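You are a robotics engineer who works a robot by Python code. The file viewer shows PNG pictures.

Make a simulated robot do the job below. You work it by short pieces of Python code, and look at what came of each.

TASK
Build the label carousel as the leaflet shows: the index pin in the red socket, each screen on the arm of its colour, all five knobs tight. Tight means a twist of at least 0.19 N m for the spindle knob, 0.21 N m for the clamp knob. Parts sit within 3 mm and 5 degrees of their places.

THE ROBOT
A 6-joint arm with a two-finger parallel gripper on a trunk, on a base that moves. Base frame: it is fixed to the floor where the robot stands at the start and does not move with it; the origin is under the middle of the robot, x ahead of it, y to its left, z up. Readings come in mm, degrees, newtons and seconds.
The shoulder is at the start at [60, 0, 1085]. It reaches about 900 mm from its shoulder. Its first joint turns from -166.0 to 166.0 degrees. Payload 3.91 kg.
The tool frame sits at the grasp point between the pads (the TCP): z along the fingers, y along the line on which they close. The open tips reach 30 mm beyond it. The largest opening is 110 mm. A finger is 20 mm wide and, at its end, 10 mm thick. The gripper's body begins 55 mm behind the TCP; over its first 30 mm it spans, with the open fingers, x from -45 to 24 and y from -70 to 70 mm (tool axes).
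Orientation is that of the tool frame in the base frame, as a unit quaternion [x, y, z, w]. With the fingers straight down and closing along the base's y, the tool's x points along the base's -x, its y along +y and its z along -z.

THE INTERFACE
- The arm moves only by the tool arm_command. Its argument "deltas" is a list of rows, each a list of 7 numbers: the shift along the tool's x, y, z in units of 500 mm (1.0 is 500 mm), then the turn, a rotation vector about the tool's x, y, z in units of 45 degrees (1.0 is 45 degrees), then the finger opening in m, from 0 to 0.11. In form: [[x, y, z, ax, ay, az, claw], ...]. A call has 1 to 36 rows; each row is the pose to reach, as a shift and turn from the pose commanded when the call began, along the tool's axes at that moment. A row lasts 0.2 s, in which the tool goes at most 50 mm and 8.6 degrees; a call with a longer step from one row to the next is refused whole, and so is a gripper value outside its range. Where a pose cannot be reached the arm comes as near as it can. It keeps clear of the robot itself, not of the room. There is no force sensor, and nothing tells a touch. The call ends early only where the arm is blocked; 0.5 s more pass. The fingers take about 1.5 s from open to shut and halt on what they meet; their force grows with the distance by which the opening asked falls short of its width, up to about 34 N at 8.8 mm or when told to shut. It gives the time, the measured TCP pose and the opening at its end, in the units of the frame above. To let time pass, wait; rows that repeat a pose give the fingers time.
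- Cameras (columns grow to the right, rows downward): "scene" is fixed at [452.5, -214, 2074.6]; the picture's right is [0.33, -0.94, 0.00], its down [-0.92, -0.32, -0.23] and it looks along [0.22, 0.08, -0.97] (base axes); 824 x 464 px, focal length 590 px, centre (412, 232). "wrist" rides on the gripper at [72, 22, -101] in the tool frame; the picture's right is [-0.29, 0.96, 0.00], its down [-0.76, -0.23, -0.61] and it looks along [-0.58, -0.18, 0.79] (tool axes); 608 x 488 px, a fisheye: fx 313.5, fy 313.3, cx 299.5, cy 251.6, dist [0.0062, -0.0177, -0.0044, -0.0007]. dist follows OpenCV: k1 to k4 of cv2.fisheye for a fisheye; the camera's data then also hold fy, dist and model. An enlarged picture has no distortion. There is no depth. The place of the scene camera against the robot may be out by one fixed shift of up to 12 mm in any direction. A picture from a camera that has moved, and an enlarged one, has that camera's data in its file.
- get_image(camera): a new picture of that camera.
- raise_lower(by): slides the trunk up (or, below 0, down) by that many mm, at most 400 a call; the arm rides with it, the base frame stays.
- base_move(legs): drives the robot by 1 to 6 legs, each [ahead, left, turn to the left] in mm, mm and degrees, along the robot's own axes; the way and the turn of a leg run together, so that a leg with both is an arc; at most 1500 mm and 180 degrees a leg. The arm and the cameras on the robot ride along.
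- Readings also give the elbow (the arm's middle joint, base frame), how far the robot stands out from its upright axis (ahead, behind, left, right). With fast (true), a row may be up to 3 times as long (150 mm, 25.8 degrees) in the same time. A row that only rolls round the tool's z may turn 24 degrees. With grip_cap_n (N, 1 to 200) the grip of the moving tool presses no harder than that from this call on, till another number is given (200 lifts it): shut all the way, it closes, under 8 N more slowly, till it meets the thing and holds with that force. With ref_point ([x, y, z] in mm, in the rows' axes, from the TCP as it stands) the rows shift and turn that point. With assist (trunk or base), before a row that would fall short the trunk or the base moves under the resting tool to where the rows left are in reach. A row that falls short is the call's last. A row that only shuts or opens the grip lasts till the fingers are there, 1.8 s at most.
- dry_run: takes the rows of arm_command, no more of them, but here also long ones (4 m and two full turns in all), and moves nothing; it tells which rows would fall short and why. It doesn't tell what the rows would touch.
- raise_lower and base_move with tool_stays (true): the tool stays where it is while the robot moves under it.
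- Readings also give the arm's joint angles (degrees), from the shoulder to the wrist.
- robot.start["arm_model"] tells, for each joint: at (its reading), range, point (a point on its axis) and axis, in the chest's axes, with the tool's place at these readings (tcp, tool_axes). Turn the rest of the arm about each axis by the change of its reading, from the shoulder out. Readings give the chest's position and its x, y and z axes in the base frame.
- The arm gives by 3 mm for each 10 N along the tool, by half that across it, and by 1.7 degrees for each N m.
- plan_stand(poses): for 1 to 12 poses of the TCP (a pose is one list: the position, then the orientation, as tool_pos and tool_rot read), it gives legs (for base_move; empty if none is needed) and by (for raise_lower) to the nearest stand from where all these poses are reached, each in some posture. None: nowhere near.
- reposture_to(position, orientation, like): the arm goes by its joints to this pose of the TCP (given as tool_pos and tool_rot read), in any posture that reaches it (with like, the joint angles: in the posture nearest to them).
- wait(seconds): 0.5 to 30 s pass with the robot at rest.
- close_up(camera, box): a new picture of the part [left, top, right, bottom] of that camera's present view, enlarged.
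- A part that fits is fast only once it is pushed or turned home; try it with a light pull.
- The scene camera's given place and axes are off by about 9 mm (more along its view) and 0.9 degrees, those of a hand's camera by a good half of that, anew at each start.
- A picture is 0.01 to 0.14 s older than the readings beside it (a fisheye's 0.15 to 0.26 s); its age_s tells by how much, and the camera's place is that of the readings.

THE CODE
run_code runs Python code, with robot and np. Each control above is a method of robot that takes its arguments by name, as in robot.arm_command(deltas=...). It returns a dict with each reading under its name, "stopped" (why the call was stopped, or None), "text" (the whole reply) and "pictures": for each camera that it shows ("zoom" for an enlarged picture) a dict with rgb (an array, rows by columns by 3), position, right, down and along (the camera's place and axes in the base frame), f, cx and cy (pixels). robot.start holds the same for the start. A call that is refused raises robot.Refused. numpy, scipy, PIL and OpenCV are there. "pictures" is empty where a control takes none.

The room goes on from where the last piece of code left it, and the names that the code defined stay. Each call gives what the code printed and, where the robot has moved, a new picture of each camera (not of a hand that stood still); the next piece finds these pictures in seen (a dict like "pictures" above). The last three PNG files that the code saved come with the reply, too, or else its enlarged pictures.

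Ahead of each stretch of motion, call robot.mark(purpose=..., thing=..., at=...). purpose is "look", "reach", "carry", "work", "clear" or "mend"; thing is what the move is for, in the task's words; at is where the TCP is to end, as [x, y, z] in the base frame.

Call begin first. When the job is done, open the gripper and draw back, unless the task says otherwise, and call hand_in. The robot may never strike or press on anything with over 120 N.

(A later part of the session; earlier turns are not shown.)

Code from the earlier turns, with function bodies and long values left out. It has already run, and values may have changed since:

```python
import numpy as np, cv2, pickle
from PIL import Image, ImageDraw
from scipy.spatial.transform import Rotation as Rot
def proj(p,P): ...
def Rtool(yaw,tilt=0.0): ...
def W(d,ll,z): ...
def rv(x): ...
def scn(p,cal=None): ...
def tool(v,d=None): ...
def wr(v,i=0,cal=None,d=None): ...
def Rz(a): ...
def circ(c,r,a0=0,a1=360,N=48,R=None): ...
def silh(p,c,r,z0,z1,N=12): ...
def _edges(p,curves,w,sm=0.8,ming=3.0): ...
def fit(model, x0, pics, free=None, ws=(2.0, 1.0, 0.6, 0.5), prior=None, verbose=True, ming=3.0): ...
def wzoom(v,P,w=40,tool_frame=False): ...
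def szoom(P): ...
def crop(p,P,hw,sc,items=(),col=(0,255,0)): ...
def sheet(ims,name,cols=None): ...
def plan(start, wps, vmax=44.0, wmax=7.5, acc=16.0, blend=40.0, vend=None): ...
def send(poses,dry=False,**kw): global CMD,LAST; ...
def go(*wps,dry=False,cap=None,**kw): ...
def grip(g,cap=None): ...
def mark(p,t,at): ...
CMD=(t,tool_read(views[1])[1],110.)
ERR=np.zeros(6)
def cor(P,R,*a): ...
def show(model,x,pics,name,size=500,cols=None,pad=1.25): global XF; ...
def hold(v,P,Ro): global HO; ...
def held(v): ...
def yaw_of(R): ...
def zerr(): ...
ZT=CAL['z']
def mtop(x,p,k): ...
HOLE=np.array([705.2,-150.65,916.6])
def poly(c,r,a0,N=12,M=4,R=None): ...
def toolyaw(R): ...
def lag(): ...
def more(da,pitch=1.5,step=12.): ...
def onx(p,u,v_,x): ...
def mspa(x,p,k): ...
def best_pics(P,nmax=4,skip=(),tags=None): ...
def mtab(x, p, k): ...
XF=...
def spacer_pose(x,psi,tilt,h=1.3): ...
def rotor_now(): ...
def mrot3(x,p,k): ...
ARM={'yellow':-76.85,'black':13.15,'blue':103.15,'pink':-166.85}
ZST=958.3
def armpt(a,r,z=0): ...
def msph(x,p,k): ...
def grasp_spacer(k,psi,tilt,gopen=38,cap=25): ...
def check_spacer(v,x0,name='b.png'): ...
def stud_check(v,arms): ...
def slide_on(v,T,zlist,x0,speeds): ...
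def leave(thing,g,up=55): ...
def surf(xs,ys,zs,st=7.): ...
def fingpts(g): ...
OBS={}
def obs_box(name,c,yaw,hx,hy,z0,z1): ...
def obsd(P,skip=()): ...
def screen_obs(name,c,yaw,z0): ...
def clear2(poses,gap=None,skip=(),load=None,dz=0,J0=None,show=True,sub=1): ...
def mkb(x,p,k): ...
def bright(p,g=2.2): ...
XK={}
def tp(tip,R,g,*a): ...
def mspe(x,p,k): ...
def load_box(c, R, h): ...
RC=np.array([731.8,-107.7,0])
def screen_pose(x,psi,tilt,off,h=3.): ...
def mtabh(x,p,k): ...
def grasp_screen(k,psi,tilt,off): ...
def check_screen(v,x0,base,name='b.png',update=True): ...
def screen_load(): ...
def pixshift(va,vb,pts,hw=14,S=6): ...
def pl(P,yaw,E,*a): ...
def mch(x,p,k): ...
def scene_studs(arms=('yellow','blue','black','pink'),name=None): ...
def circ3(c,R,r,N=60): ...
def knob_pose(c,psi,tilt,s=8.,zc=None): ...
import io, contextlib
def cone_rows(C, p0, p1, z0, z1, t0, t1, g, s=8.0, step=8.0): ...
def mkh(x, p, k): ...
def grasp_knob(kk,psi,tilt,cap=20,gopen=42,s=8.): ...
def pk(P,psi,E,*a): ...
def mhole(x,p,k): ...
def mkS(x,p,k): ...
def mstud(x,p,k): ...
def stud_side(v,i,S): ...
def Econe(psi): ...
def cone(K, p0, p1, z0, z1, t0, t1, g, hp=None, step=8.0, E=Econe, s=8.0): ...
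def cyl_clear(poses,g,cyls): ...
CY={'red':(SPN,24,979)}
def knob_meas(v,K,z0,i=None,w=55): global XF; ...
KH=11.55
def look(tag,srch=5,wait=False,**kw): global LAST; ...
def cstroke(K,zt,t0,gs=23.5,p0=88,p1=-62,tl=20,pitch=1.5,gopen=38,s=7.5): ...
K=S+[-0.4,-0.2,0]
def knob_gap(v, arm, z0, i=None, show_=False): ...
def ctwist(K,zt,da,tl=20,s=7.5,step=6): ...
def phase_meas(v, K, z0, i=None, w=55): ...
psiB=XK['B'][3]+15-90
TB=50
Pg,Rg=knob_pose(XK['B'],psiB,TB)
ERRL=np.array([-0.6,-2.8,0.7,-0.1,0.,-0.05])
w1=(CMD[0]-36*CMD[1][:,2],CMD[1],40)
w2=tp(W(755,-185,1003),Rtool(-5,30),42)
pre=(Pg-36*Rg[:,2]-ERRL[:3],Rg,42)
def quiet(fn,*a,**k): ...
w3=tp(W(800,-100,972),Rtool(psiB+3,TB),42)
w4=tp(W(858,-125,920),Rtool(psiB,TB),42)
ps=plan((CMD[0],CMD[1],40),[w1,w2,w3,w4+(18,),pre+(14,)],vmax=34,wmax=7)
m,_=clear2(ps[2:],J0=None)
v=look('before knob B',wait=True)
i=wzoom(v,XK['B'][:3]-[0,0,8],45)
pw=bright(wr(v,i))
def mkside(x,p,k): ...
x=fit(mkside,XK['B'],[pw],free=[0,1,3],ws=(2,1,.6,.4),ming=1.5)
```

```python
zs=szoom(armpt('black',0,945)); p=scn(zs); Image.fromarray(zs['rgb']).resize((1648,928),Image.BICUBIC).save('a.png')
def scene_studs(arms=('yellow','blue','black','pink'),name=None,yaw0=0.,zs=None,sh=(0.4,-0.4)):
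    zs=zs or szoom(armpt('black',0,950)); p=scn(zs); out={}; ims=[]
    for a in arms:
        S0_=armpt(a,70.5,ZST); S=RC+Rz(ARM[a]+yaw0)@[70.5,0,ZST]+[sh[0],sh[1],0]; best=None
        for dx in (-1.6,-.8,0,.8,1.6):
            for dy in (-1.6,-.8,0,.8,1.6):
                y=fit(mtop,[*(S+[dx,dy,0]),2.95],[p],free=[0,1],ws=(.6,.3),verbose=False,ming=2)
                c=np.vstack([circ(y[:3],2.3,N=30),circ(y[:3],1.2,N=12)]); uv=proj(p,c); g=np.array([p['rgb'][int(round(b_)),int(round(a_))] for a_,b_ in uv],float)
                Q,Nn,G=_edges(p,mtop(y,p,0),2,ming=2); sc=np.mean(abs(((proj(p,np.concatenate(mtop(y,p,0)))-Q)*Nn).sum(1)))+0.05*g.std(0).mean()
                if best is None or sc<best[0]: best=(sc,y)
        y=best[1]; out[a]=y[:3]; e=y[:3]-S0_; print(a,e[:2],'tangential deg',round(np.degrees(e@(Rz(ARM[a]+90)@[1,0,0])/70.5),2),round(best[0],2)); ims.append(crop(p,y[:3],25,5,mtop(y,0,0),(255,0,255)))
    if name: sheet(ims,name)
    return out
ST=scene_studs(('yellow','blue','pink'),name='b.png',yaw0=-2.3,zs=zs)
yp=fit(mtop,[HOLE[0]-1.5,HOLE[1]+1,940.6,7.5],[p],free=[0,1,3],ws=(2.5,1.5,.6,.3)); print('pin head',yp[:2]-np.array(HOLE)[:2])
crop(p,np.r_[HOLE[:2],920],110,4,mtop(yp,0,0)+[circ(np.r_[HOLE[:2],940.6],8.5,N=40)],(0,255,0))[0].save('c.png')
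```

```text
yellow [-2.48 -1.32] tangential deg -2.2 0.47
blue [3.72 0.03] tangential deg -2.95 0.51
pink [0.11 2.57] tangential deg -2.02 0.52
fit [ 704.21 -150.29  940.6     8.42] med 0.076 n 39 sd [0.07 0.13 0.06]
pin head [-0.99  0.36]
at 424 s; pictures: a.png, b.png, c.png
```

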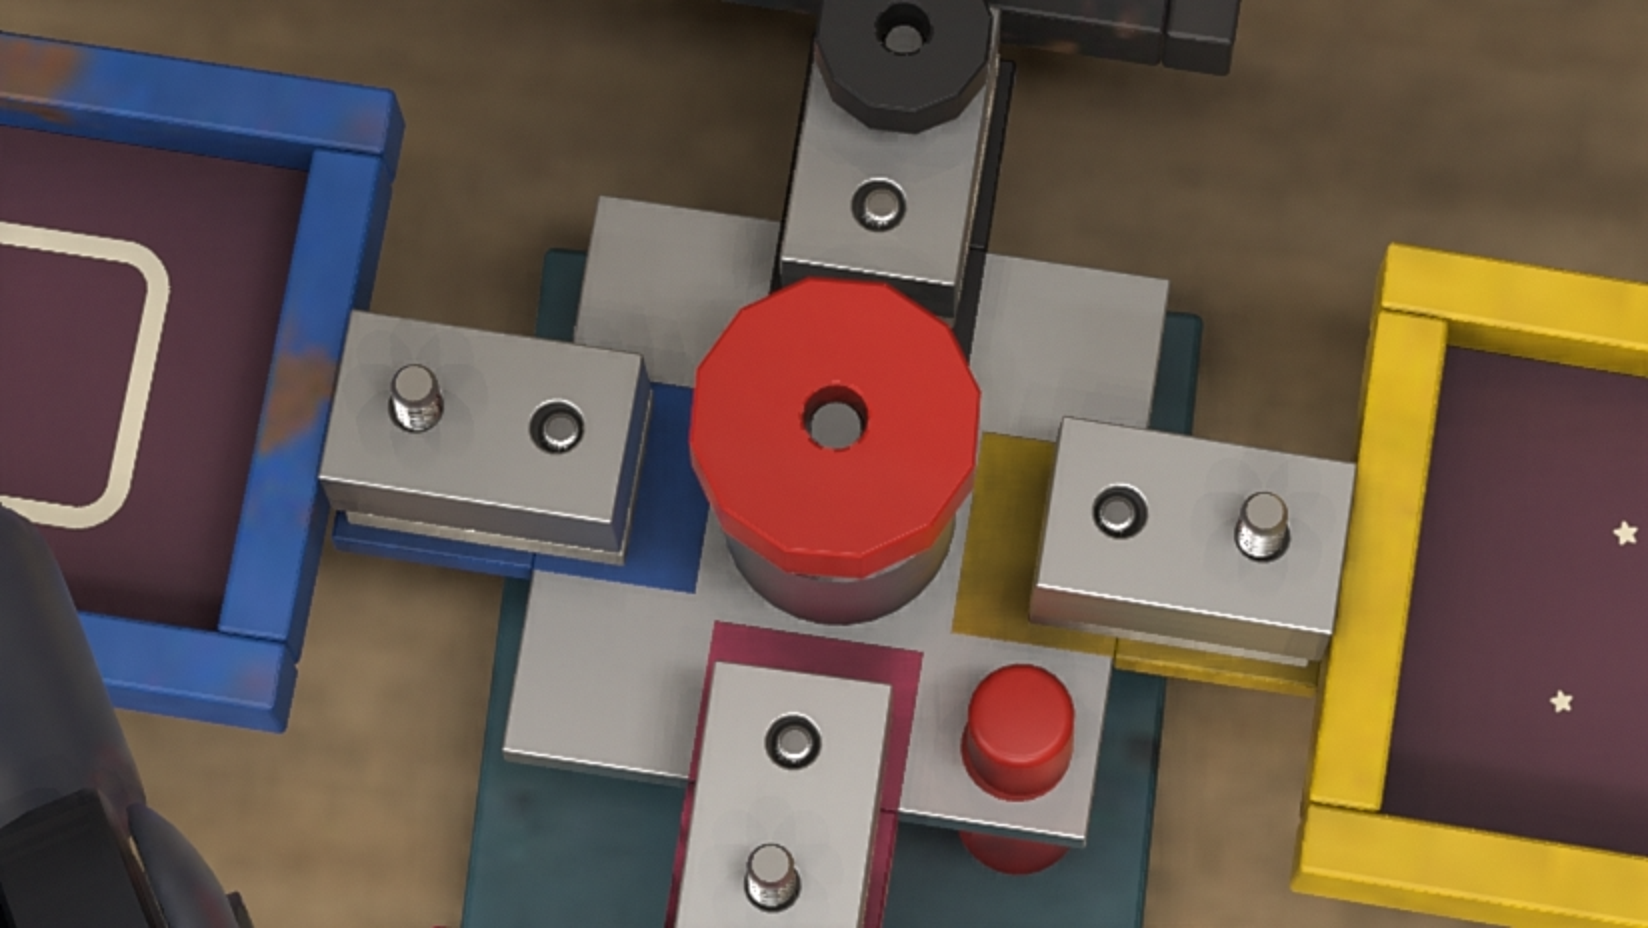

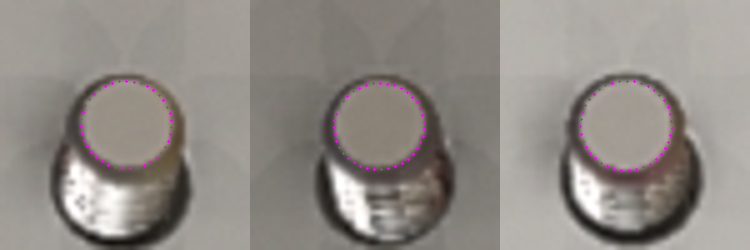

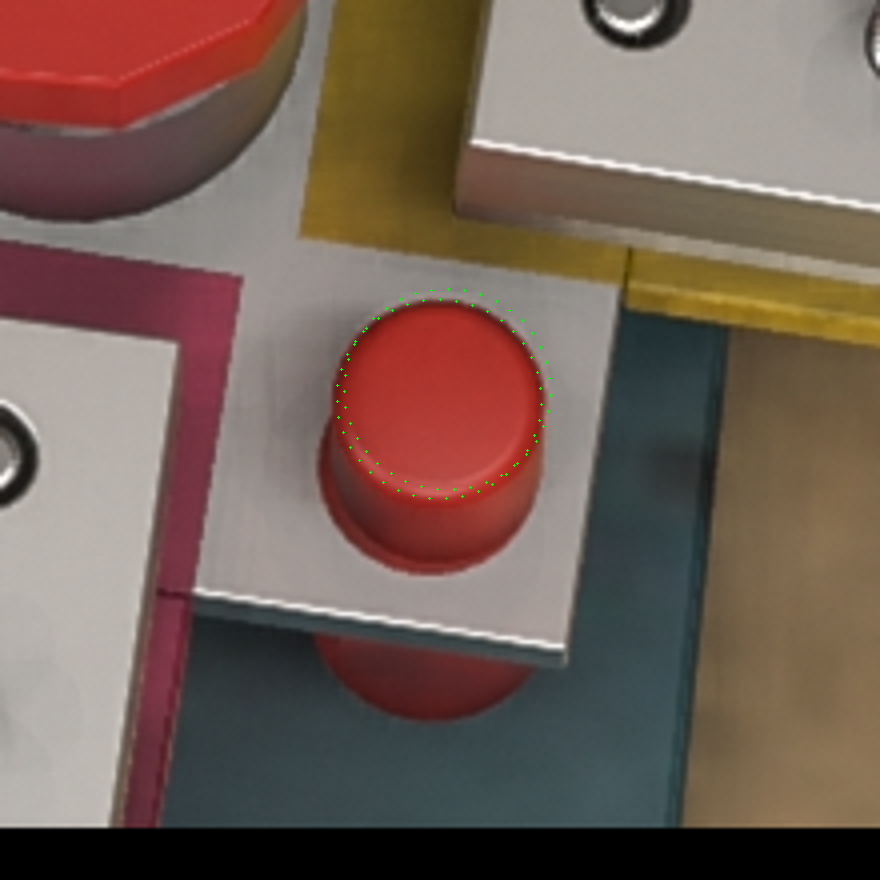

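```python
XK['B'][:2]=[914.5,9.6]
def grasp_knob(kk,psi,tilt,cap=24,gopen=42,s=8.):
    Pg,Rg=knob_pose(XK[kk],psi,tilt,s)
    go(cor(Pg-12*Rg[:,2],Rg,gopen),cor(Pg,Rg,gopen,8)); grip(0,cap=cap)
    v=look('knob gripped '+kk,wait=True); i=wzoom(v,XK[kk][:3]-[0,0,8],55); pw=bright(wr(v,i))
    x0=XK[kk].copy(); x0[3]=toolyaw(tool(v)[1])+15
    x=fit(mkheld,x0,[pw],free=[0,1],ws=(1.5,1,.6,.4),ming=1.5); show(mkheld,x,[pw],'a.png',600,pad=1.8)
    hold(v,x[:3],np.eye(3)); return x,v,i
def mkheld(x,p,k):
    c=x[:3]; vw=p['position']-XF[:3]; el=np.degrees(np.arctan2(vw[2],np.hypot(*vw[:2]))); vw[2]=0; vw/=np.linalg.norm(vw); c0=poly(np.zeros(3),14.84,XF[3])
    top=[q for q,q0 in zip(poly(c,14.84,x[3],M=4),c0) if q0.mean(0)@vw<-5]
    lo=[q for q,q0 in zip(poly(c-[0,0,KH],14.84,x[3],M=4),c0) if q0.mean(0)@vw>8]
    a=np.degrees(np.arctan2(vw[1],vw[0])); out=top+lo+[circ(c,4.26,N=20)]
    if el<30: out+=silh(p,c[:2],8.7,c[2]-20.5,c[2]-16)+[circ(c-[0,0,21.6],8.7,a-70,a+70,16)]
    return out
xk,vg,ig=grasp_knob('B',psiB-0.8,TB)
x3=fit(mkheld,xk,[bright(wr(vg,ig))],free=[0,1,2],ws=(.6,.4),ming=1.5); print(x3-xk)
```

```text
rows 4 t 425.5 pos [908.4, 25.1, 880.4] err [ 2.6 -1.4 -0. ] rot err [0.1  0.03 0.04] gap 41.9 J [-39.5, 63.9, 0.0, 36.0, -49.8, 86.3, 100.2]
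rows 1 t 426.4 pos [908.7, 25.4, 880.2] err [ 2.9 -1.1 -0.2] rot err [-0.03  0.22  0.16] gap 28.0 J [-39.5, 64.1, 0.0, 35.6, -49.8, 86.6, 100.0]
ERR [-1.02 -3.32  1.44 -0.15  0.2   0.12]
   loc 117 0.18 [-3.6  -2.18  0.43 -0.08 -0.03  0.14]
fit [914.15  10.71 872.83 -39.03  14.88   4.26] med 0.124 n 90 sd [0.09 0.16]
held at [-3.14  0.31 17.76]
fit [913.75  11.7  873.13 -39.03  14.88   4.26] med 0.032 n 88 sd [0.15 0.33 0.08]
[-0.4   0.99  0.3   0.    0.    0.  ]
at 427 s; pictures: scene, wrist, a.png
```

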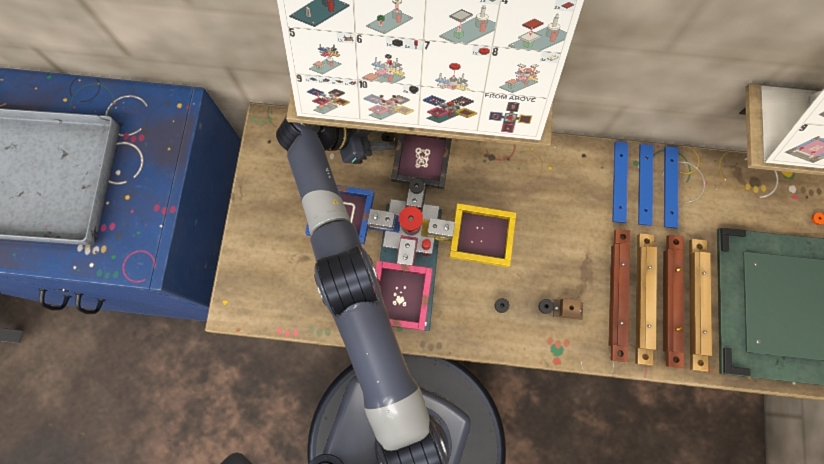

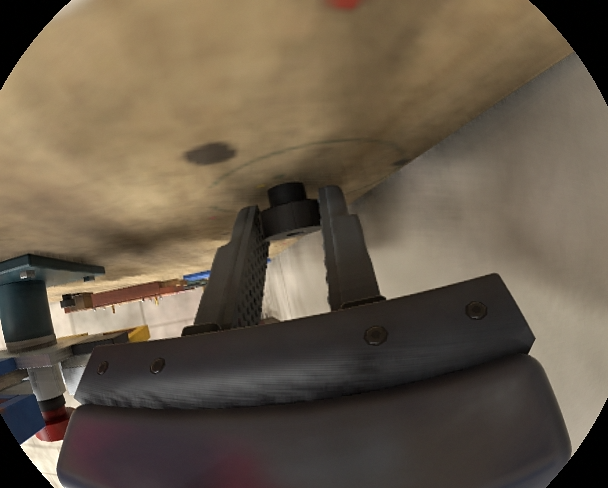

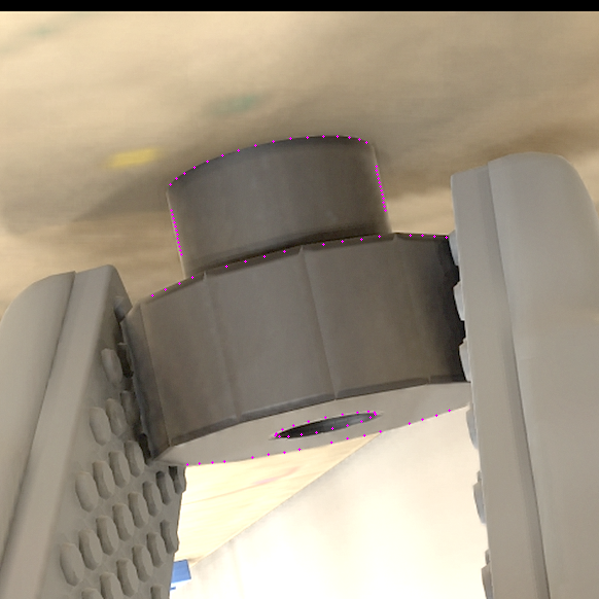

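```python
psi0=toolyaw(tool(vg)[1]); fa=Rz(psi0)@[1,0,0]
Pk=xk[:3]+fa*((np.r_[914.69,9.27,xk[2]]-xk[:3])@fa-0.3); hold(vg,Pk,np.eye(3))
OBS.pop('knobB'); LD=HO[0]+surf((-15,15),(-15,15),(-21.8,0),5)@HO[1].T
P0,Ro0=held(vg); S=ST['blue'].copy(); print(S)
ERRC=np.array([-0.9,-2.4,0.7,-0.15,-0.05,0.0]); pe=psi0+2
wps=[pk(P0+[-4,6,14],psi0,ERR,14), pk(W(856,-122,932),psi0,ERR,24), pk(W(795,-103,985),pe,ERR), pk(W(720,-165,1003),pe,ERRC,30), pk(np.r_[S[:2],998],pe,ERRC,16), pk(np.r_[S[:2],984.5],pe,ERRC,10)]
ps=plan(CMD,wps,vmax=34); print(len(ps))
clear2(ps[:-3],gap=29,load=LD); clear2(ps[-3:],gap=29,load=LD,J0=[-45,30,0,70,-45,70,100]);
clear2([pk(np.r_[S[:2],969],pe,ERRC)],gap=40,skip=('stud blue',),J0=[-45,30,0,70,-45,70,100]);
```

```text
held at [-3.89  0.31 18.67]
[719.49 -39.02 958.3 ]
15
{'fingers/room': (28.1, '', 0), 'fingers': (24.8, 'stud blue', 11), 'body/room': (17.4, '', 0), 'body': (29.1, 'blue frame', 4), 'camera': (24.6, 'bench', 0), 'load': (20.6, 'stud blue', 11), 'wrist/room': (26.6, '', 2), 'forearm/room': (25.9, '', 2)}
  Jmin [-52.  31.   0.  32. -50.  87.  99.] Jmax [-40.  63.   0.  71. -48.  98. 108.] step [2. 5. 0. 8. 0. 3. 2.]
{'fingers': (8.8, 'stud blue', 2), 'load': (3.4, 'stud blue', 2)}
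  Jmin [-51.  28.   0.  75. -48.  89. 109.] Jmax [-50.  29.   0.  78. -48.  91. 111.] step [0. 1. 0. 3. 0. 1. 1.]
{'fingers': (6.3, 'blue tab', 0), 'camera': (19.9, 'blue frame', 0)}
  Jmin [-50.  29.   0.  80. -48.  87. 113.] Jmax [-50.  29.   0.  80. -48.  87. 113.] step
at 427 s; pictures: none, as the robot has not moved
```

```python
mark('carry','black knob',pk(np.r_[S[:2],971],pe,ERRC)[0])
send(ps)
v=look('knob B over stud',wait=True); P,Ro_=held(v); print(P-S,Rot.from_matrix(Rz(-yaw_of(Ro_))@Ro_).as_rotvec(degrees=True))
i=wzoom(v,P-[0,0,20],55); pw=bright(wr(v,i))
y=fit(mkheld,[*P,toolyaw(tool(v)[1])+15,14.84,4.26],[pw],free=[0,1,2],ws=(1,.6,.4),ming=1.5); print(y[:3]-P)
its=mkheld(y,pw,0)+[circ(S,2.95,N=20),circ(S-[0,0,1.2],3.95,N=20)]
crop(pw,P-[0,0,20],300,1.1,its,(255,0,255))[0].save('a.png')
zs=szoom(P); p=bright(scn(zs)); PSI=toolyaw(tool(v)[1])
ys=fit(mkS,[*P,PSI+15,14.84,4.26],[p],free=[0,1],ws=(2,1,.6,.4),ming=1.5); print('scene knob - stud',ys[:2]-S[:2]); show(mkS,ys,[p],'b.png',500,pad=2.2)
ys2=fit(mhole,[*ys[:3],4.26],[p],free=[0,1,3],ws=(.6,.4),ming=1.5); print('hole only',ys2[:2]-S[:2])
yy,side,dv=stud_side(v,i,S); print(yy,side,dv,'knob side offset',(y[:3]-S)@side-yy[0],'scene side',(ys2[:3]-S)@side,'scene along',(ys2[:3]-S)@dv,'wrist along',(P-S)@dv)
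```

```text
rows 15 t 430.3 pos [711.6, -24.9, 993.7] err [ 1.8 -1.4  0.9] rot err [-0.18 -0.21 -0.23] gap 28.0 J [-50.4, 28.4, 0.0, 77.9, -48.2, 89.2, 110.8]
ERR [-0.24 -2.3   1.31 -0.15 -0.07 -0.35]
   loc 6 0.12 [-1.46 -0.88 -0.21  0.02 -0.    0.02]
[ 0.58  0.03 26.82] [-0.   -0.02 -0.  ]
fit [718.5  -36.41 985.54 -37.4   14.84   4.26] med 0.061 n 89 sd [0.34 0.6  0.1 ]
[-1.57  2.57  0.42]
fit [720.43 -38.95 985.12 -37.4   14.84   4.26] med 0.079 n 42 sd [0.06 0.1 ]
scene knob - stud [0.94 0.07]
fit [720.33 -38.81 985.12   4.36] med 0.066 n 31 sd [0.1  0.1  0.08]
hole only [0.84 0.2 ]
[-0.14  3.8 ] [0.89 0.46 0.  ] [ 0.46 -0.89  0.  ] knob side offset 0.46547014678150167 scene side 0.8431339106696213 scene along 0.20726789203984705 wrist along 0.23795023449682073
at 431 s; pictures: scene, wrist, a.png, b.png
```

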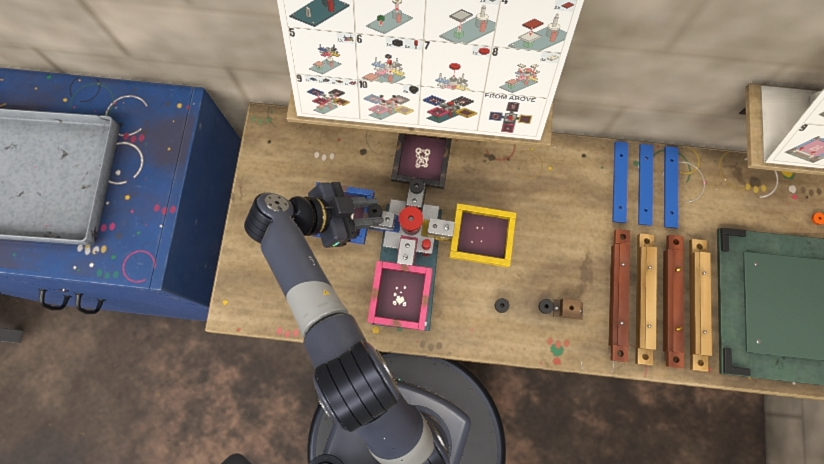

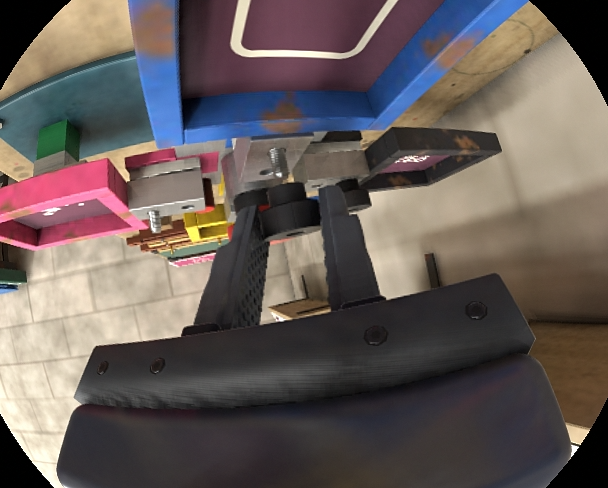

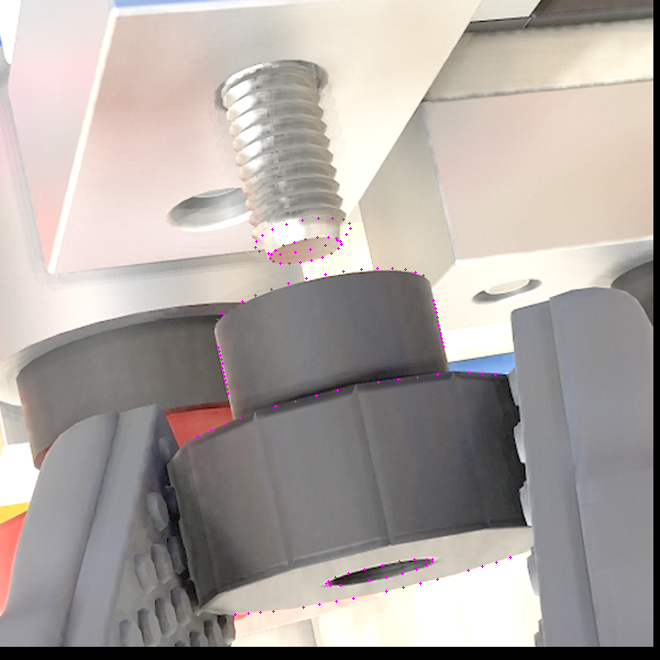

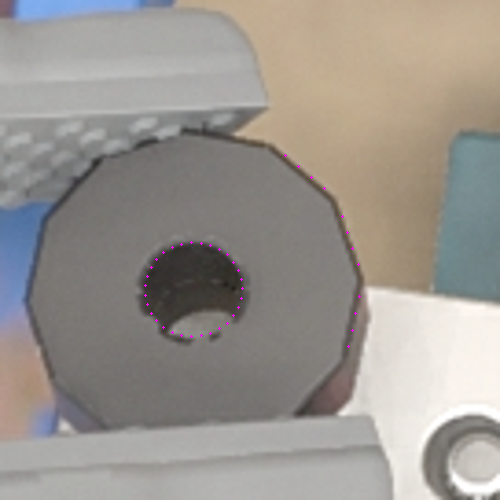

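```python
c0=CMD[0]-[0.6,0.1,P[2]]; R0_=CMD[1]
go((c0+[0,0,983.5],R0_,0,1.5),(c0+[0,0,976.5],R0_,0,3),blend=1)
e1=zerr()
if e1<2.2:
    go((c0+[0,0,970.2],R0_,0,3),blend=1)
v2=look('knob B on stud',wait=True); P,Ro_=held(v2); print(P-S,P[2])
i=wzoom(v2,P-[0,0,15],55); pw=bright(wr(v2,i))
Image.fromarray(pw['rgb']).save('a.png')
```

```text
rows 4 t 432.1 pos [710.5, -24.9, 983.1] err [ 1.3 -1.3 -1.1] rot err [-0.   -0.07 -0.46] gap 28.0 J [-50.5, 28.9, 0.0, 78.8, -48.2, 88.3, 111.9]
rows 3 t 432.9 pos [710.3, -22.8, 979.3] err [1.1 0.8 1.4] rot err [-0.19 -0.09 -0.39] gap 28.2 J [-50.5, 29.3, 0.0, 79.2, -48.3, 87.8, 112.5]
ERR [-0.62 -1.28  2.57 -0.2  -0.16 -0.28]
   loc 10 0.11 [-1.96 -1.33  0.25  0.03  0.05  0.03]
[-0.37  0.96 13.19] 971.4850370067044
at 433 s; pictures: scene, wrist, a.png
```

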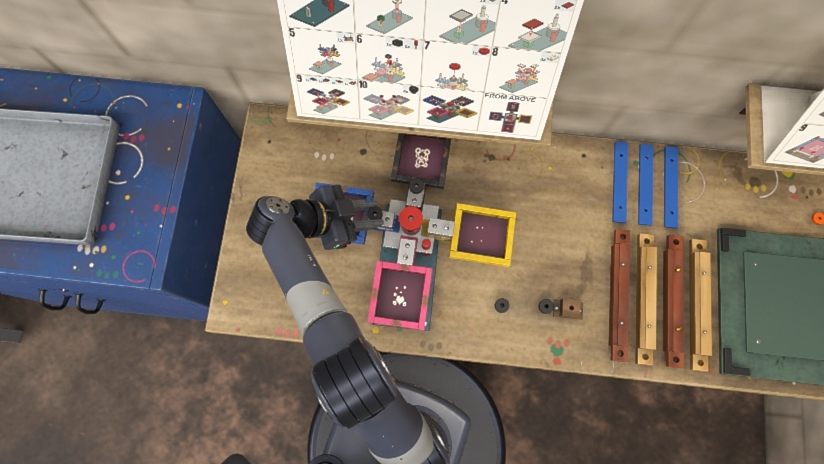

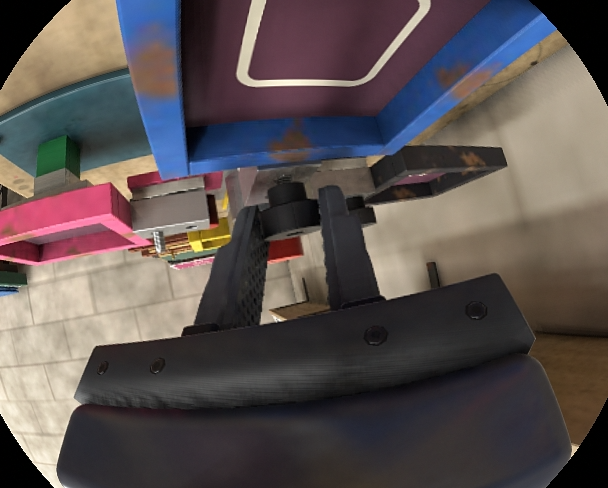

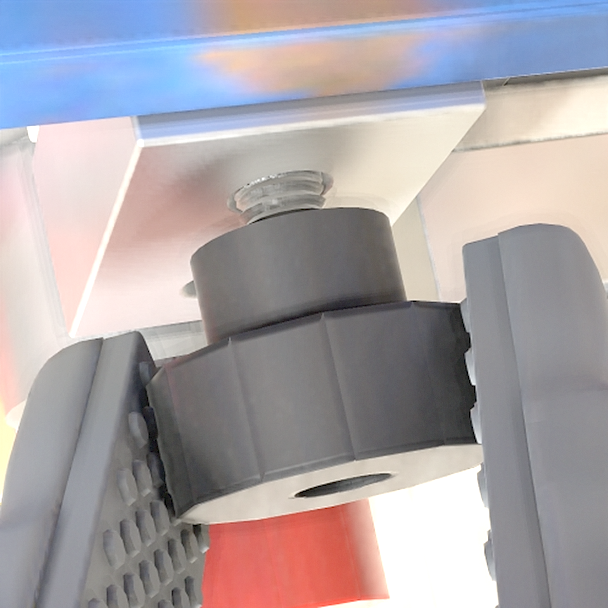

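```python
K=S.copy(); E0=np.array([-0.9,-2.0,0.6]); RCOR=rv([0.1,-0.05,0])
def vrows(K,p0,p1,z0,z1,g,step=23.,s=7.5):
    N=max(int(np.ceil(abs(p1-p0)/step))+1,3); w=np.r_[0.5,np.ones(N-2),0.5]; f=np.cumsum(w)/w.sum()
    return [(np.r_[K[:2],z0+(z1-z0)*a-6-s+30]-E0,RCOR@Rtool(p0+(p1-p0)*a),g) for a in f]
for p0,p1 in((177.7,-122.3),(157.7,-112.3)):
    ps=vrows(K,p0,p1,971,971,38,step=8); clear2(ps,skip=('stud blue',),J0=[-25,20,0,80,0,80,-150]); print(cyl_clear(ps,38,CY))
ps=vrows(K,177.7,-122.3,965.7,965.7,38,step=8); clear2(ps,skip=('stud blue',),J0=[-25,20,0,80,0,80,-150]); print(cyl_clear(ps,38,CY))
sw=cone(K,toolyaw(CMD[1]),-5,971.3,971.3,TB,0,39,E=lambda p:E0,s=7.8); clear2(sw,skip=('stud blue',)); print(cyl_clear(sw,38,CY),sw[0][0]-CMD[0],len(sw))
```

```text
{'fingers': (12.8, 'blue tab', 0), 'body/room': (25.5, '', 38), 'camera/room': (11.8, '', 38)}
  Jmin [ -29.   24.    0.   72.    0.   84. -145.] Jmax [-29.  24.   0.  72.   0.  84. 151.] step [0. 0. 0. 0. 0. 0. 8.]
(13.1, 'fingers', 'red', 23)
{'fingers': (12.8, 'blue tab', 0), 'camera/room': (16.3, '', 34)}
  Jmin [ -29.   24.    0.   72.    0.   84. -125.] Jmax [-29.  24.   0.  72.   0.  84. 141.] step [0. 0. 0. 0. 0. 0. 8.]
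(13.1, 'fingers', 'red', 20)
{'fingers': (7.5, 'blue tab', 0), 'body/room': (25.5, '', 38), 'camera/room': (15.9, '', 38)}
  Jmin [ -29.   25.    0.   73.    0.   83. -145.] Jmax [-29.  25.   0.  73.   0.  83. 151.] step [0. 0. 0. 0. 0. 0. 8.]
(11.7, 'fingers', 'red', 23)
{'fingers': (8.0, 'blue tab', 0), 'camera': (28.1, 'blue frame', 0)}
  Jmin [-50.  18.   0.  72. -47.  70.  34.] Jmax [-29.  27.   0.  84.   0.  84. 110.] step [ 3.  3.  0.  3.  7.  5. 10.]
(12.4, 'fingers', 'red', 9) [ 0.32 -1.19  1.87] 10
at 433 s; pictures: none, as the robot has not moved
```

```python
pnow=toolyaw(tool(v2)[1]); print(pnow)
p0=pnow+210; P0S,P1S=177.7,-122.3
mark('work','black knob',np.r_[K[:2],982])
# swing upright without stopping, then go on rolling
N=9; f=np.cumsum(np.r_[0.5,np.ones(N-1)])/(N-0.5); sw=[]
for a in f:
    R=Rtool(pnow+50*a,TB*(1-a)); top=np.r_[K[:2],971.3]; E=(1-a)*np.array([-0.6,-1.6,1.6])+a*E0
    sw.append((top-[0,0,6]-R@[0,0.3*(1-a),22.3]-E,(RCOR if a>.99 else rv([0.1*a,-0.05*a,0]))@R,39))
rl=vrows(K,pnow+50,p0,971.3,971.3,39)
send([(CMD[0],CMD[1],39)]+sw+rl+[(rl[-1][0],rl[-1][1],23.5)],grip_cap_n=200)
send(vrows(K,p0,P1S,970.3,969.3,23.5))
v2=look('B s1',wait=True); z_,sl,im=phase_meas(v2,K,970.2); ims=[im]
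def vstroke(K,zt,p0,p1,gs=23.5,gopen=38,pitch=1.5):
    pf=toolyaw(CMD[1]); pf=pf-360 if pf>p1+180 else pf
    back=vrows(K,pf,p0,zt,zt,gopen)
    send([(CMD[0],CMD[1],gopen)]+back+[(back[-1][0],back[-1][1],gs)]+vrows(K,p0,p1,zt,zt-pitch*(p0-p1)/360-0.2,gs),grip_cap_n=200); return zt-pitch*(p0-p1)/360
sheet(ims,'a.png')
```

```text
-52.38020625204273
rows 19 t 438.6 pos [721.9, -39.0, 988.2] err [ 1.5 -2.   1. ] rot err [-0.1   0.05  0.12] gap 29.3 J [-28.5, 24.5, 0.0, 71.5, 0.1, 84.0, -129.0]
rows 14 t 441.8 pos [721.0, -37.0, 987.2] err [0.6 0.  2. ] rot err [0.05 0.26 0.04] gap 29.3 J [-28.5, 24.6, 0.0, 71.5, 0.1, 84.0, 151.0]
ERR [-1.48 -2.17  1.8  -0.13  0.22  0.04]
   loc 94 0.18 [-2.41 -1.48 -0.74  0.04 -0.05 -0.  ]
   top 971.27 side 0.01 slip 0.0 (q 1.60/0.96) gap 29.3 lag 0.10
at 442 s; pictures: scene, wrist, a.png
```

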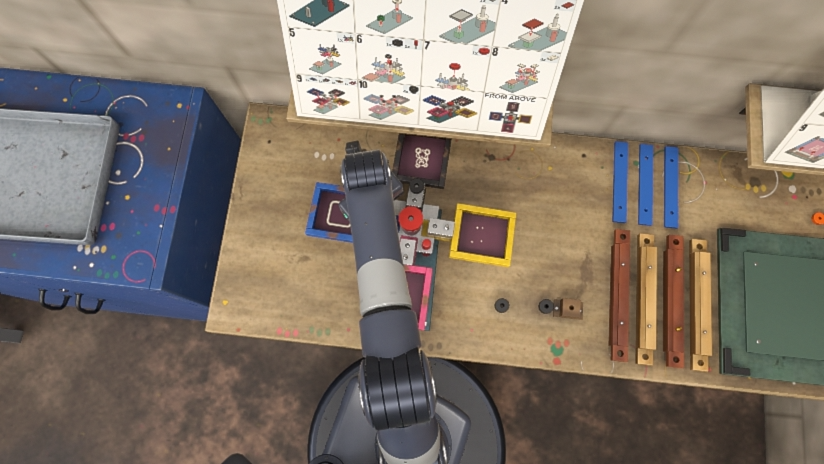

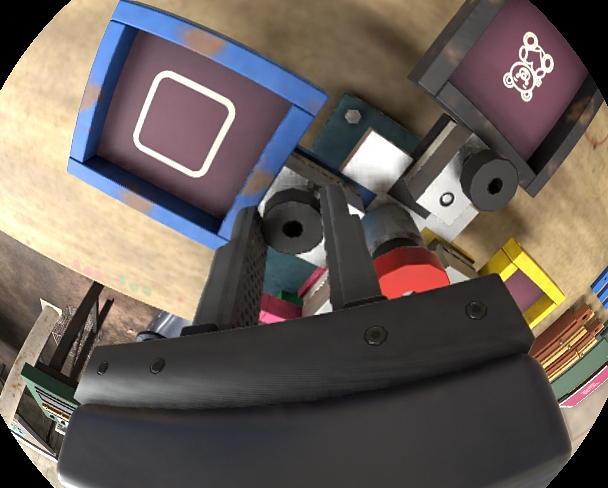

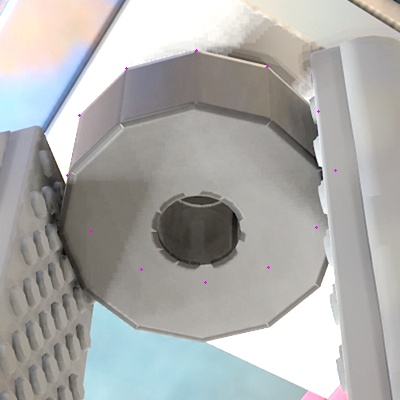

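```python
zt=970.2; ims=[]
for j in range(3):
    zt=vstroke(K,zt,P0S,P1S,gs=22)
    v2=look('B s',wait=False); z_,sl,im=phase_meas(v2,K,zt); ims.append(im)
    if abs(sl)>9: break
sheet(ims,'a.png')
```

```text
rows 32 t 450.6 pos [721.8, -38.3, 985.4] err [ 1.4 -1.3  0.8] rot err [-0.05  0.21 -0.47] gap 27.3 J [-28.5, 24.7, 0.0, 71.6, 0.1, 83.7, 151.4]
ERR [-1.1  -2.47  1.29 -0.1   0.22 -0.03]
   loc 101 0.2 [-2.41 -1.39 -0.48  0.01 -0.06  0.44]
   top 969.92 side 0.38 slip 6.5 (q 1.59/0.96) gap 27.3 lag -0.47
rows 32 t 458.2 pos [721.8, -37.5, 985.0] err [ 1.4 -0.5  1.6] rot err [-0.1   0.05 -0.21] gap 28.9 J [-28.6, 24.6, 0.0, 71.8, 0.0, 83.5, 151.3]
ERR [-2.21  2.49  1.7  -0.14  0.15 -0.24]
   loc 10 1.03 [-2.54  2.79 -0.66  0.04  0.04  0.04]
   top 967.49 side 0.25 slip 8.5 (q 0.41/0.39) gap 28.9 lag -0.21
rows 32 t 465.8 pos [721.9, -38.8, 983.6] err [ 1.5 -1.8  1.5] rot err [ 0.    0.11 -0.06] gap 29.1 J [-28.5, 24.6, 0.0, 72.1, 0.1, 83.2, 151.0]
ERR [-3.32  1.84  0.84 -0.07  0.2  -0.05]
   loc 15 0.61 [-4.16  3.51 -0.71  0.05  0.07  0.07]
   top 965.16 side -0.17 slip 5.0 (q 0.45/0.41) gap 29.1 lag -0.06
at 466 s; pictures: scene, wrist, a.png
```

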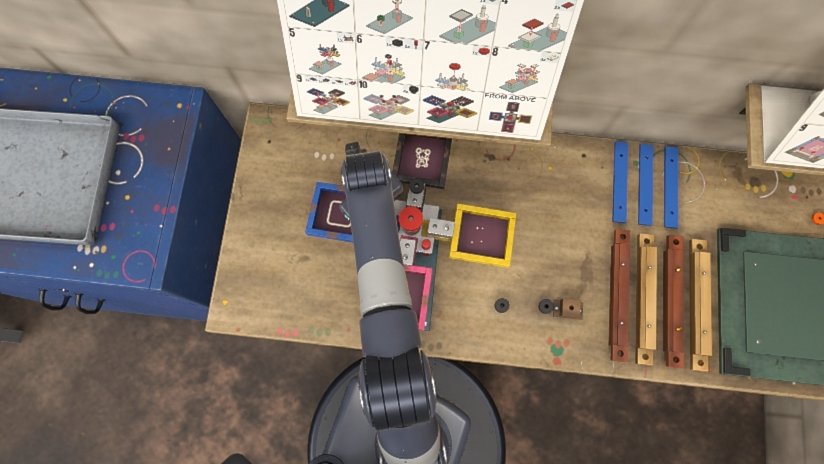

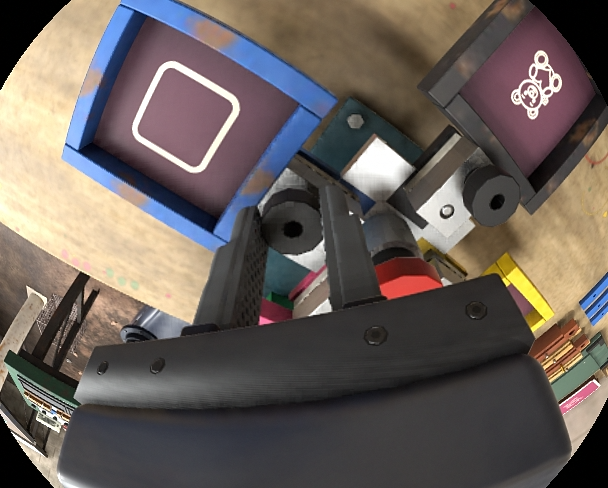

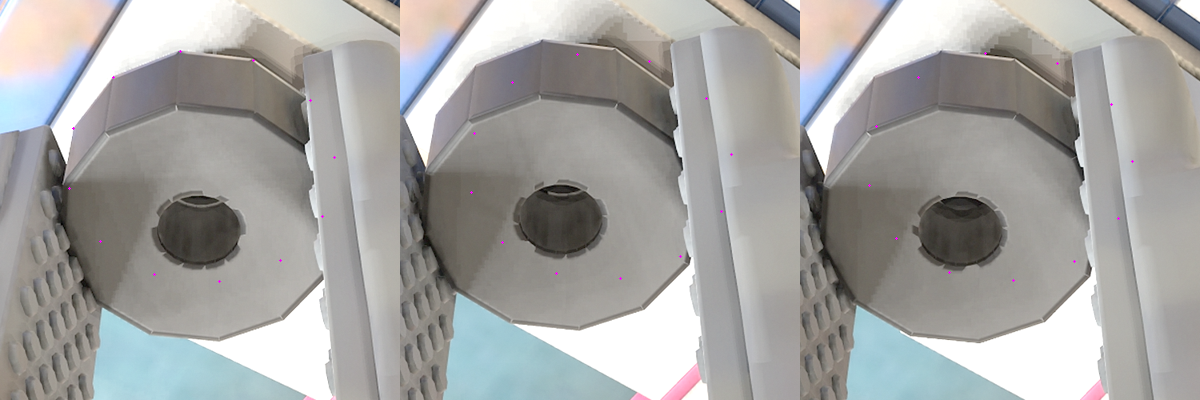

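```python
def vtwist(K,z0,da,step=16.):
    p=toolyaw(CMD[1]); send(vrows(K,p,p-da,z0,z0-1.5*da/360,0,step=step)); return z0-1.5*da/360
def regrip_full(K,zt,p0):
    pf=toolyaw(CMD[1]); pf=pf-360 if pf>p0 else pf
    back=vrows(K,pf,p0,zt,zt,38); return [(CMD[0],CMD[1],38)]+back+[(back[-1][0],back[-1][1],0)]
zt=966.7
ps=regrip_full(K,zt,P0S); send(ps+vrows(K,P0S,P0S-190,zt,zt-0.8,0),grip_cap_n=200); zt-=0.8
v2=look('B t',wait=True); z_,sl,im=phase_meas(v2,K,zt); ims=[im]
for j in range(2):
    if abs(sl-6)>3.5 or lag()>0.4: break
    zt=vtwist(K,zt,(52,58)[j]); v2=look('B t',wait=True); z_,sl,im=phase_meas(v2,K,zt); ims.append(im)
sheet(ims,'a.png')
```

```text
rows 27 t 472.4 pos [721.5, -38.9, 983.1] err [ 1.1 -1.9  1.3] rot err [ 0.16  0.37 -0.33] gap 27.0 J [-28.5, 24.7, 0.0, 72.2, 0.2, 83.2, 41.2]
ERR [-0.44 -2.26  0.63 -0.09  0.13 -0.31]
   loc 147 0.15 [-1.94 -0.8  -0.76  0.07 -0.06 -0.03]
   top 966.58 side 0.15 slip 6.5 (q 1.44/0.82) gap 27.0 lag -0.33
rows 5 t 474.2 pos [722.1, -36.0, 982.5] err [1.7 1.  0.9] rot err [ 0.06  0.09 -0.12] gap 27.0 J [-28.5, 24.7, 0.0, 72.2, 0.2, 83.1, 93.1]
ERR [-0.83 -2.41  0.63 -0.12  0.12 -0.27]
   loc 139 0.12 [-2.22 -2.89 -0.77 -0.12  0.05 -0.07]
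   top 966.21 side 0.13 slip 7.0 (q 1.43/0.76) gap 27.0 lag -0.12
rows 5 t 476.0 pos [722.6, -38.9, 982.8] err [ 2.2 -1.9  1.5] rot err [-0.05 -0.05  0.71] gap 27.0 J [-28.5, 24.6, 0.0, 72.3, 0.1, 82.9, 150.1]
ERR [-0.99 -2.7   1.05 -0.06  0.03  0.69]
   loc 103 0.19 [-2.74 -1.35 -0.38 -0.05  0.05 -0.05]
   top 966.39 side 0.56 slip 8.5 (q 1.52/0.96) gap 27.0 lag 0.71
at 476 s; pictures: scene, wrist, a.png
```

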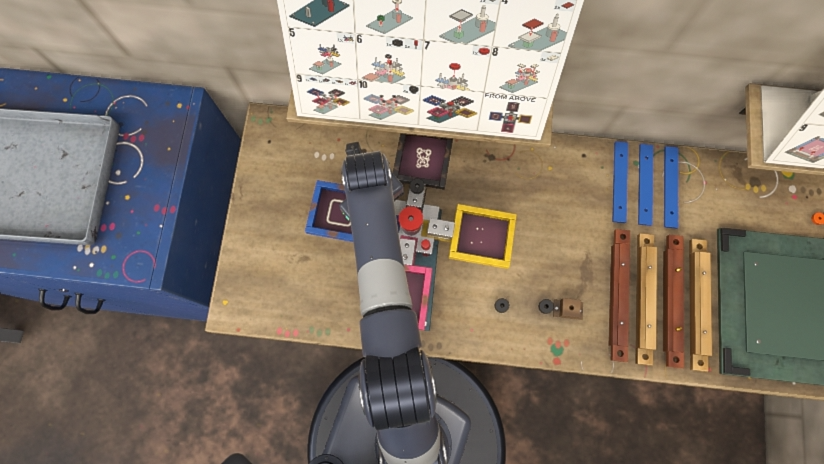

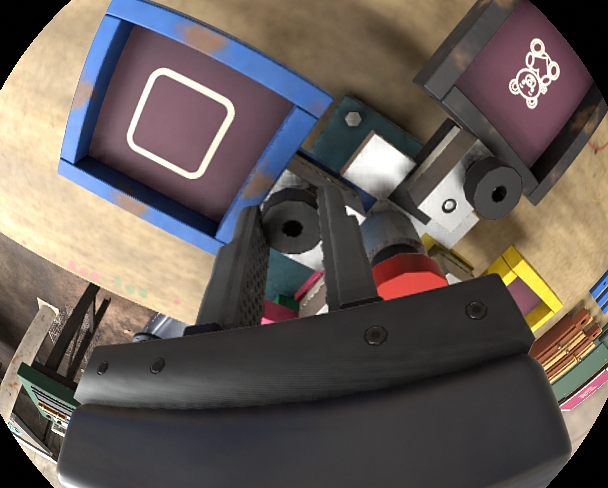

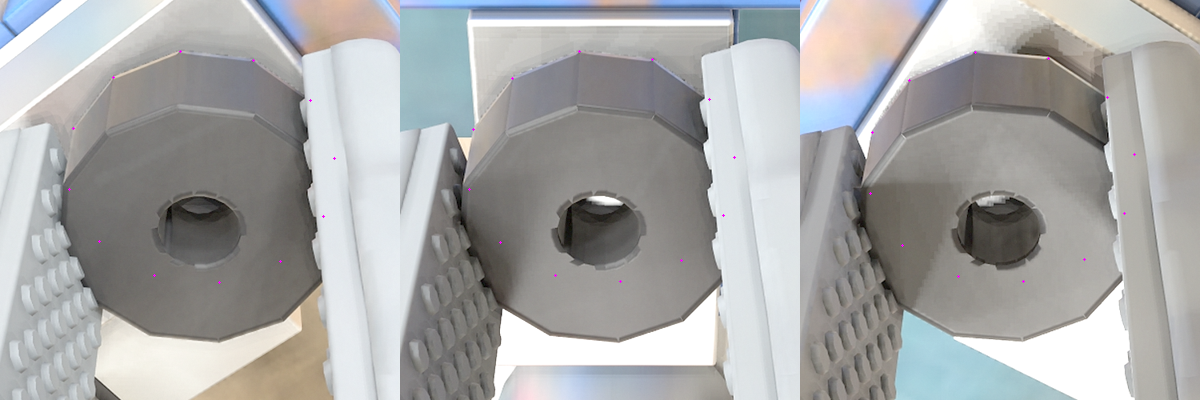

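```python
obs_box('kn blue',K,13,14,14,944,966); CY['blue']=(K,15,966)
def set_screens(yaw):
    for a in ARM: screen_obs(a,RC+Rz(ARM[a]+yaw)@[58.6,0,0],ARM[a]+180+yaw,924.3)
set_screens(-2.5)
psi1=XK['1'][3]+15; Pg,Rg=knob_pose(XK['1'],psi1,0,7.5); print(Pg)
ERRR=np.array([0,-0.3,0.9,-0.1,0.1,-0.03])
w1=(CMD[0]+[0,0,24],Rtool(-112),40)
w2=tp([680,-75,1000],Rtool(-70),42)
w3=tp([640,-250,990],Rtool(0),42)
pre=(Pg+[0,0,32]-ERRR[:3],Rg,42)
w4=(pre[0]+[-3,10,55],Rtool(psi1-5),42)
ps=plan((CMD[0],CMD[1],40),[w1,w2,w3,w4,pre],wmax=8); print(len(ps))
clear2(ps[2:]); print(cyl_clear(ps,40,CY)); clear2([(Pg,Rg,42)],skip=('knob1',),J0=[10,10,0,100,0,70,-40]);
```

```text
[ 647.67 -333.55  889.35]
22
{'fingers': (12.0, 'kn blue', 0), 'camera/room': (17.1, '', 0)}
  Jmin [-28.   3.   0.  70.   0.  68. -44.] Jmax [ 14.  23.   0. 102.   0.  88. 136.] step [ 4.  2.  0.  3.  0.  5. 12.]
(4.8, 'fingers', 'blue', 0)
{'body': (20.5, 'yellow frame', 0)}
  Jmin [ 14.  13.   0. 105.   0.  62. -44.] Jmax [ 14.  13.   0. 105.   0.  62. -44.] step
at 476 s; pictures: none, as the robot has not moved
```

```python
mark('clear','black knob',w1[0]); grip(40)
mark('reach','black knob',Pg)
send(ps)
v=look('before knob 1',wait=True); i=wzoom(v,XK['1'][:3]-[0,0,5],50); pw=bright(wr(v,i))
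x=fit(mkheld,XK['1'],[pw],free=[0,1,3],ws=(2,1,.6,.4),ming=1.5); show(mkheld,x,[pw],'a.png',500,pad=1.6); print(x-XK['1'])
ST=scene_studs(('yellow','pink'),name='b.png',yaw0=-2.6)
Image.fromarray(szoom(armpt('black',0,945))['rgb']).save('c.png')
```

```text
rows 1 t 477.4 pos [722.1, -38.9, 982.6] err [ 1.7 -1.9  1.3] rot err [0.   0.11 0.1 ] gap 39.8 J [-28.5, 24.6, 0.0, 72.4, 0.0, 82.9, 150.9]
rows 22 t 482.7 pos [649.4, -334.4, 922.7] err [ 1.7 -1.2  2.3] rot err [-0.33 -0.09  0.1 ] gap 42.0 J [13.3, 9.9, 0.0, 101.6, -0.2, 68.4, -43.7]
ERR [ 0.49  0.37  2.29 -0.25 -0.02 -0.02]
   loc 216 0.17 [-1.05  1.27 -0.14 -0.05 -0.07  0.04]
fit [ 647.74 -333.56  872.85   15.7    14.98    4.36] med 0.037 n 52 sd [0.05 0.07 1.53]
[ 0.06 -0.01  0.    0.06  0.    0.  ]
yellow [-2.64 -1.4 ] tangential deg -2.35 0.5
pink [0.07 2.68] tangential deg -2.11 0.74
at 483 s; pictures: scene, wrist, a.png, b.png, c.png
```

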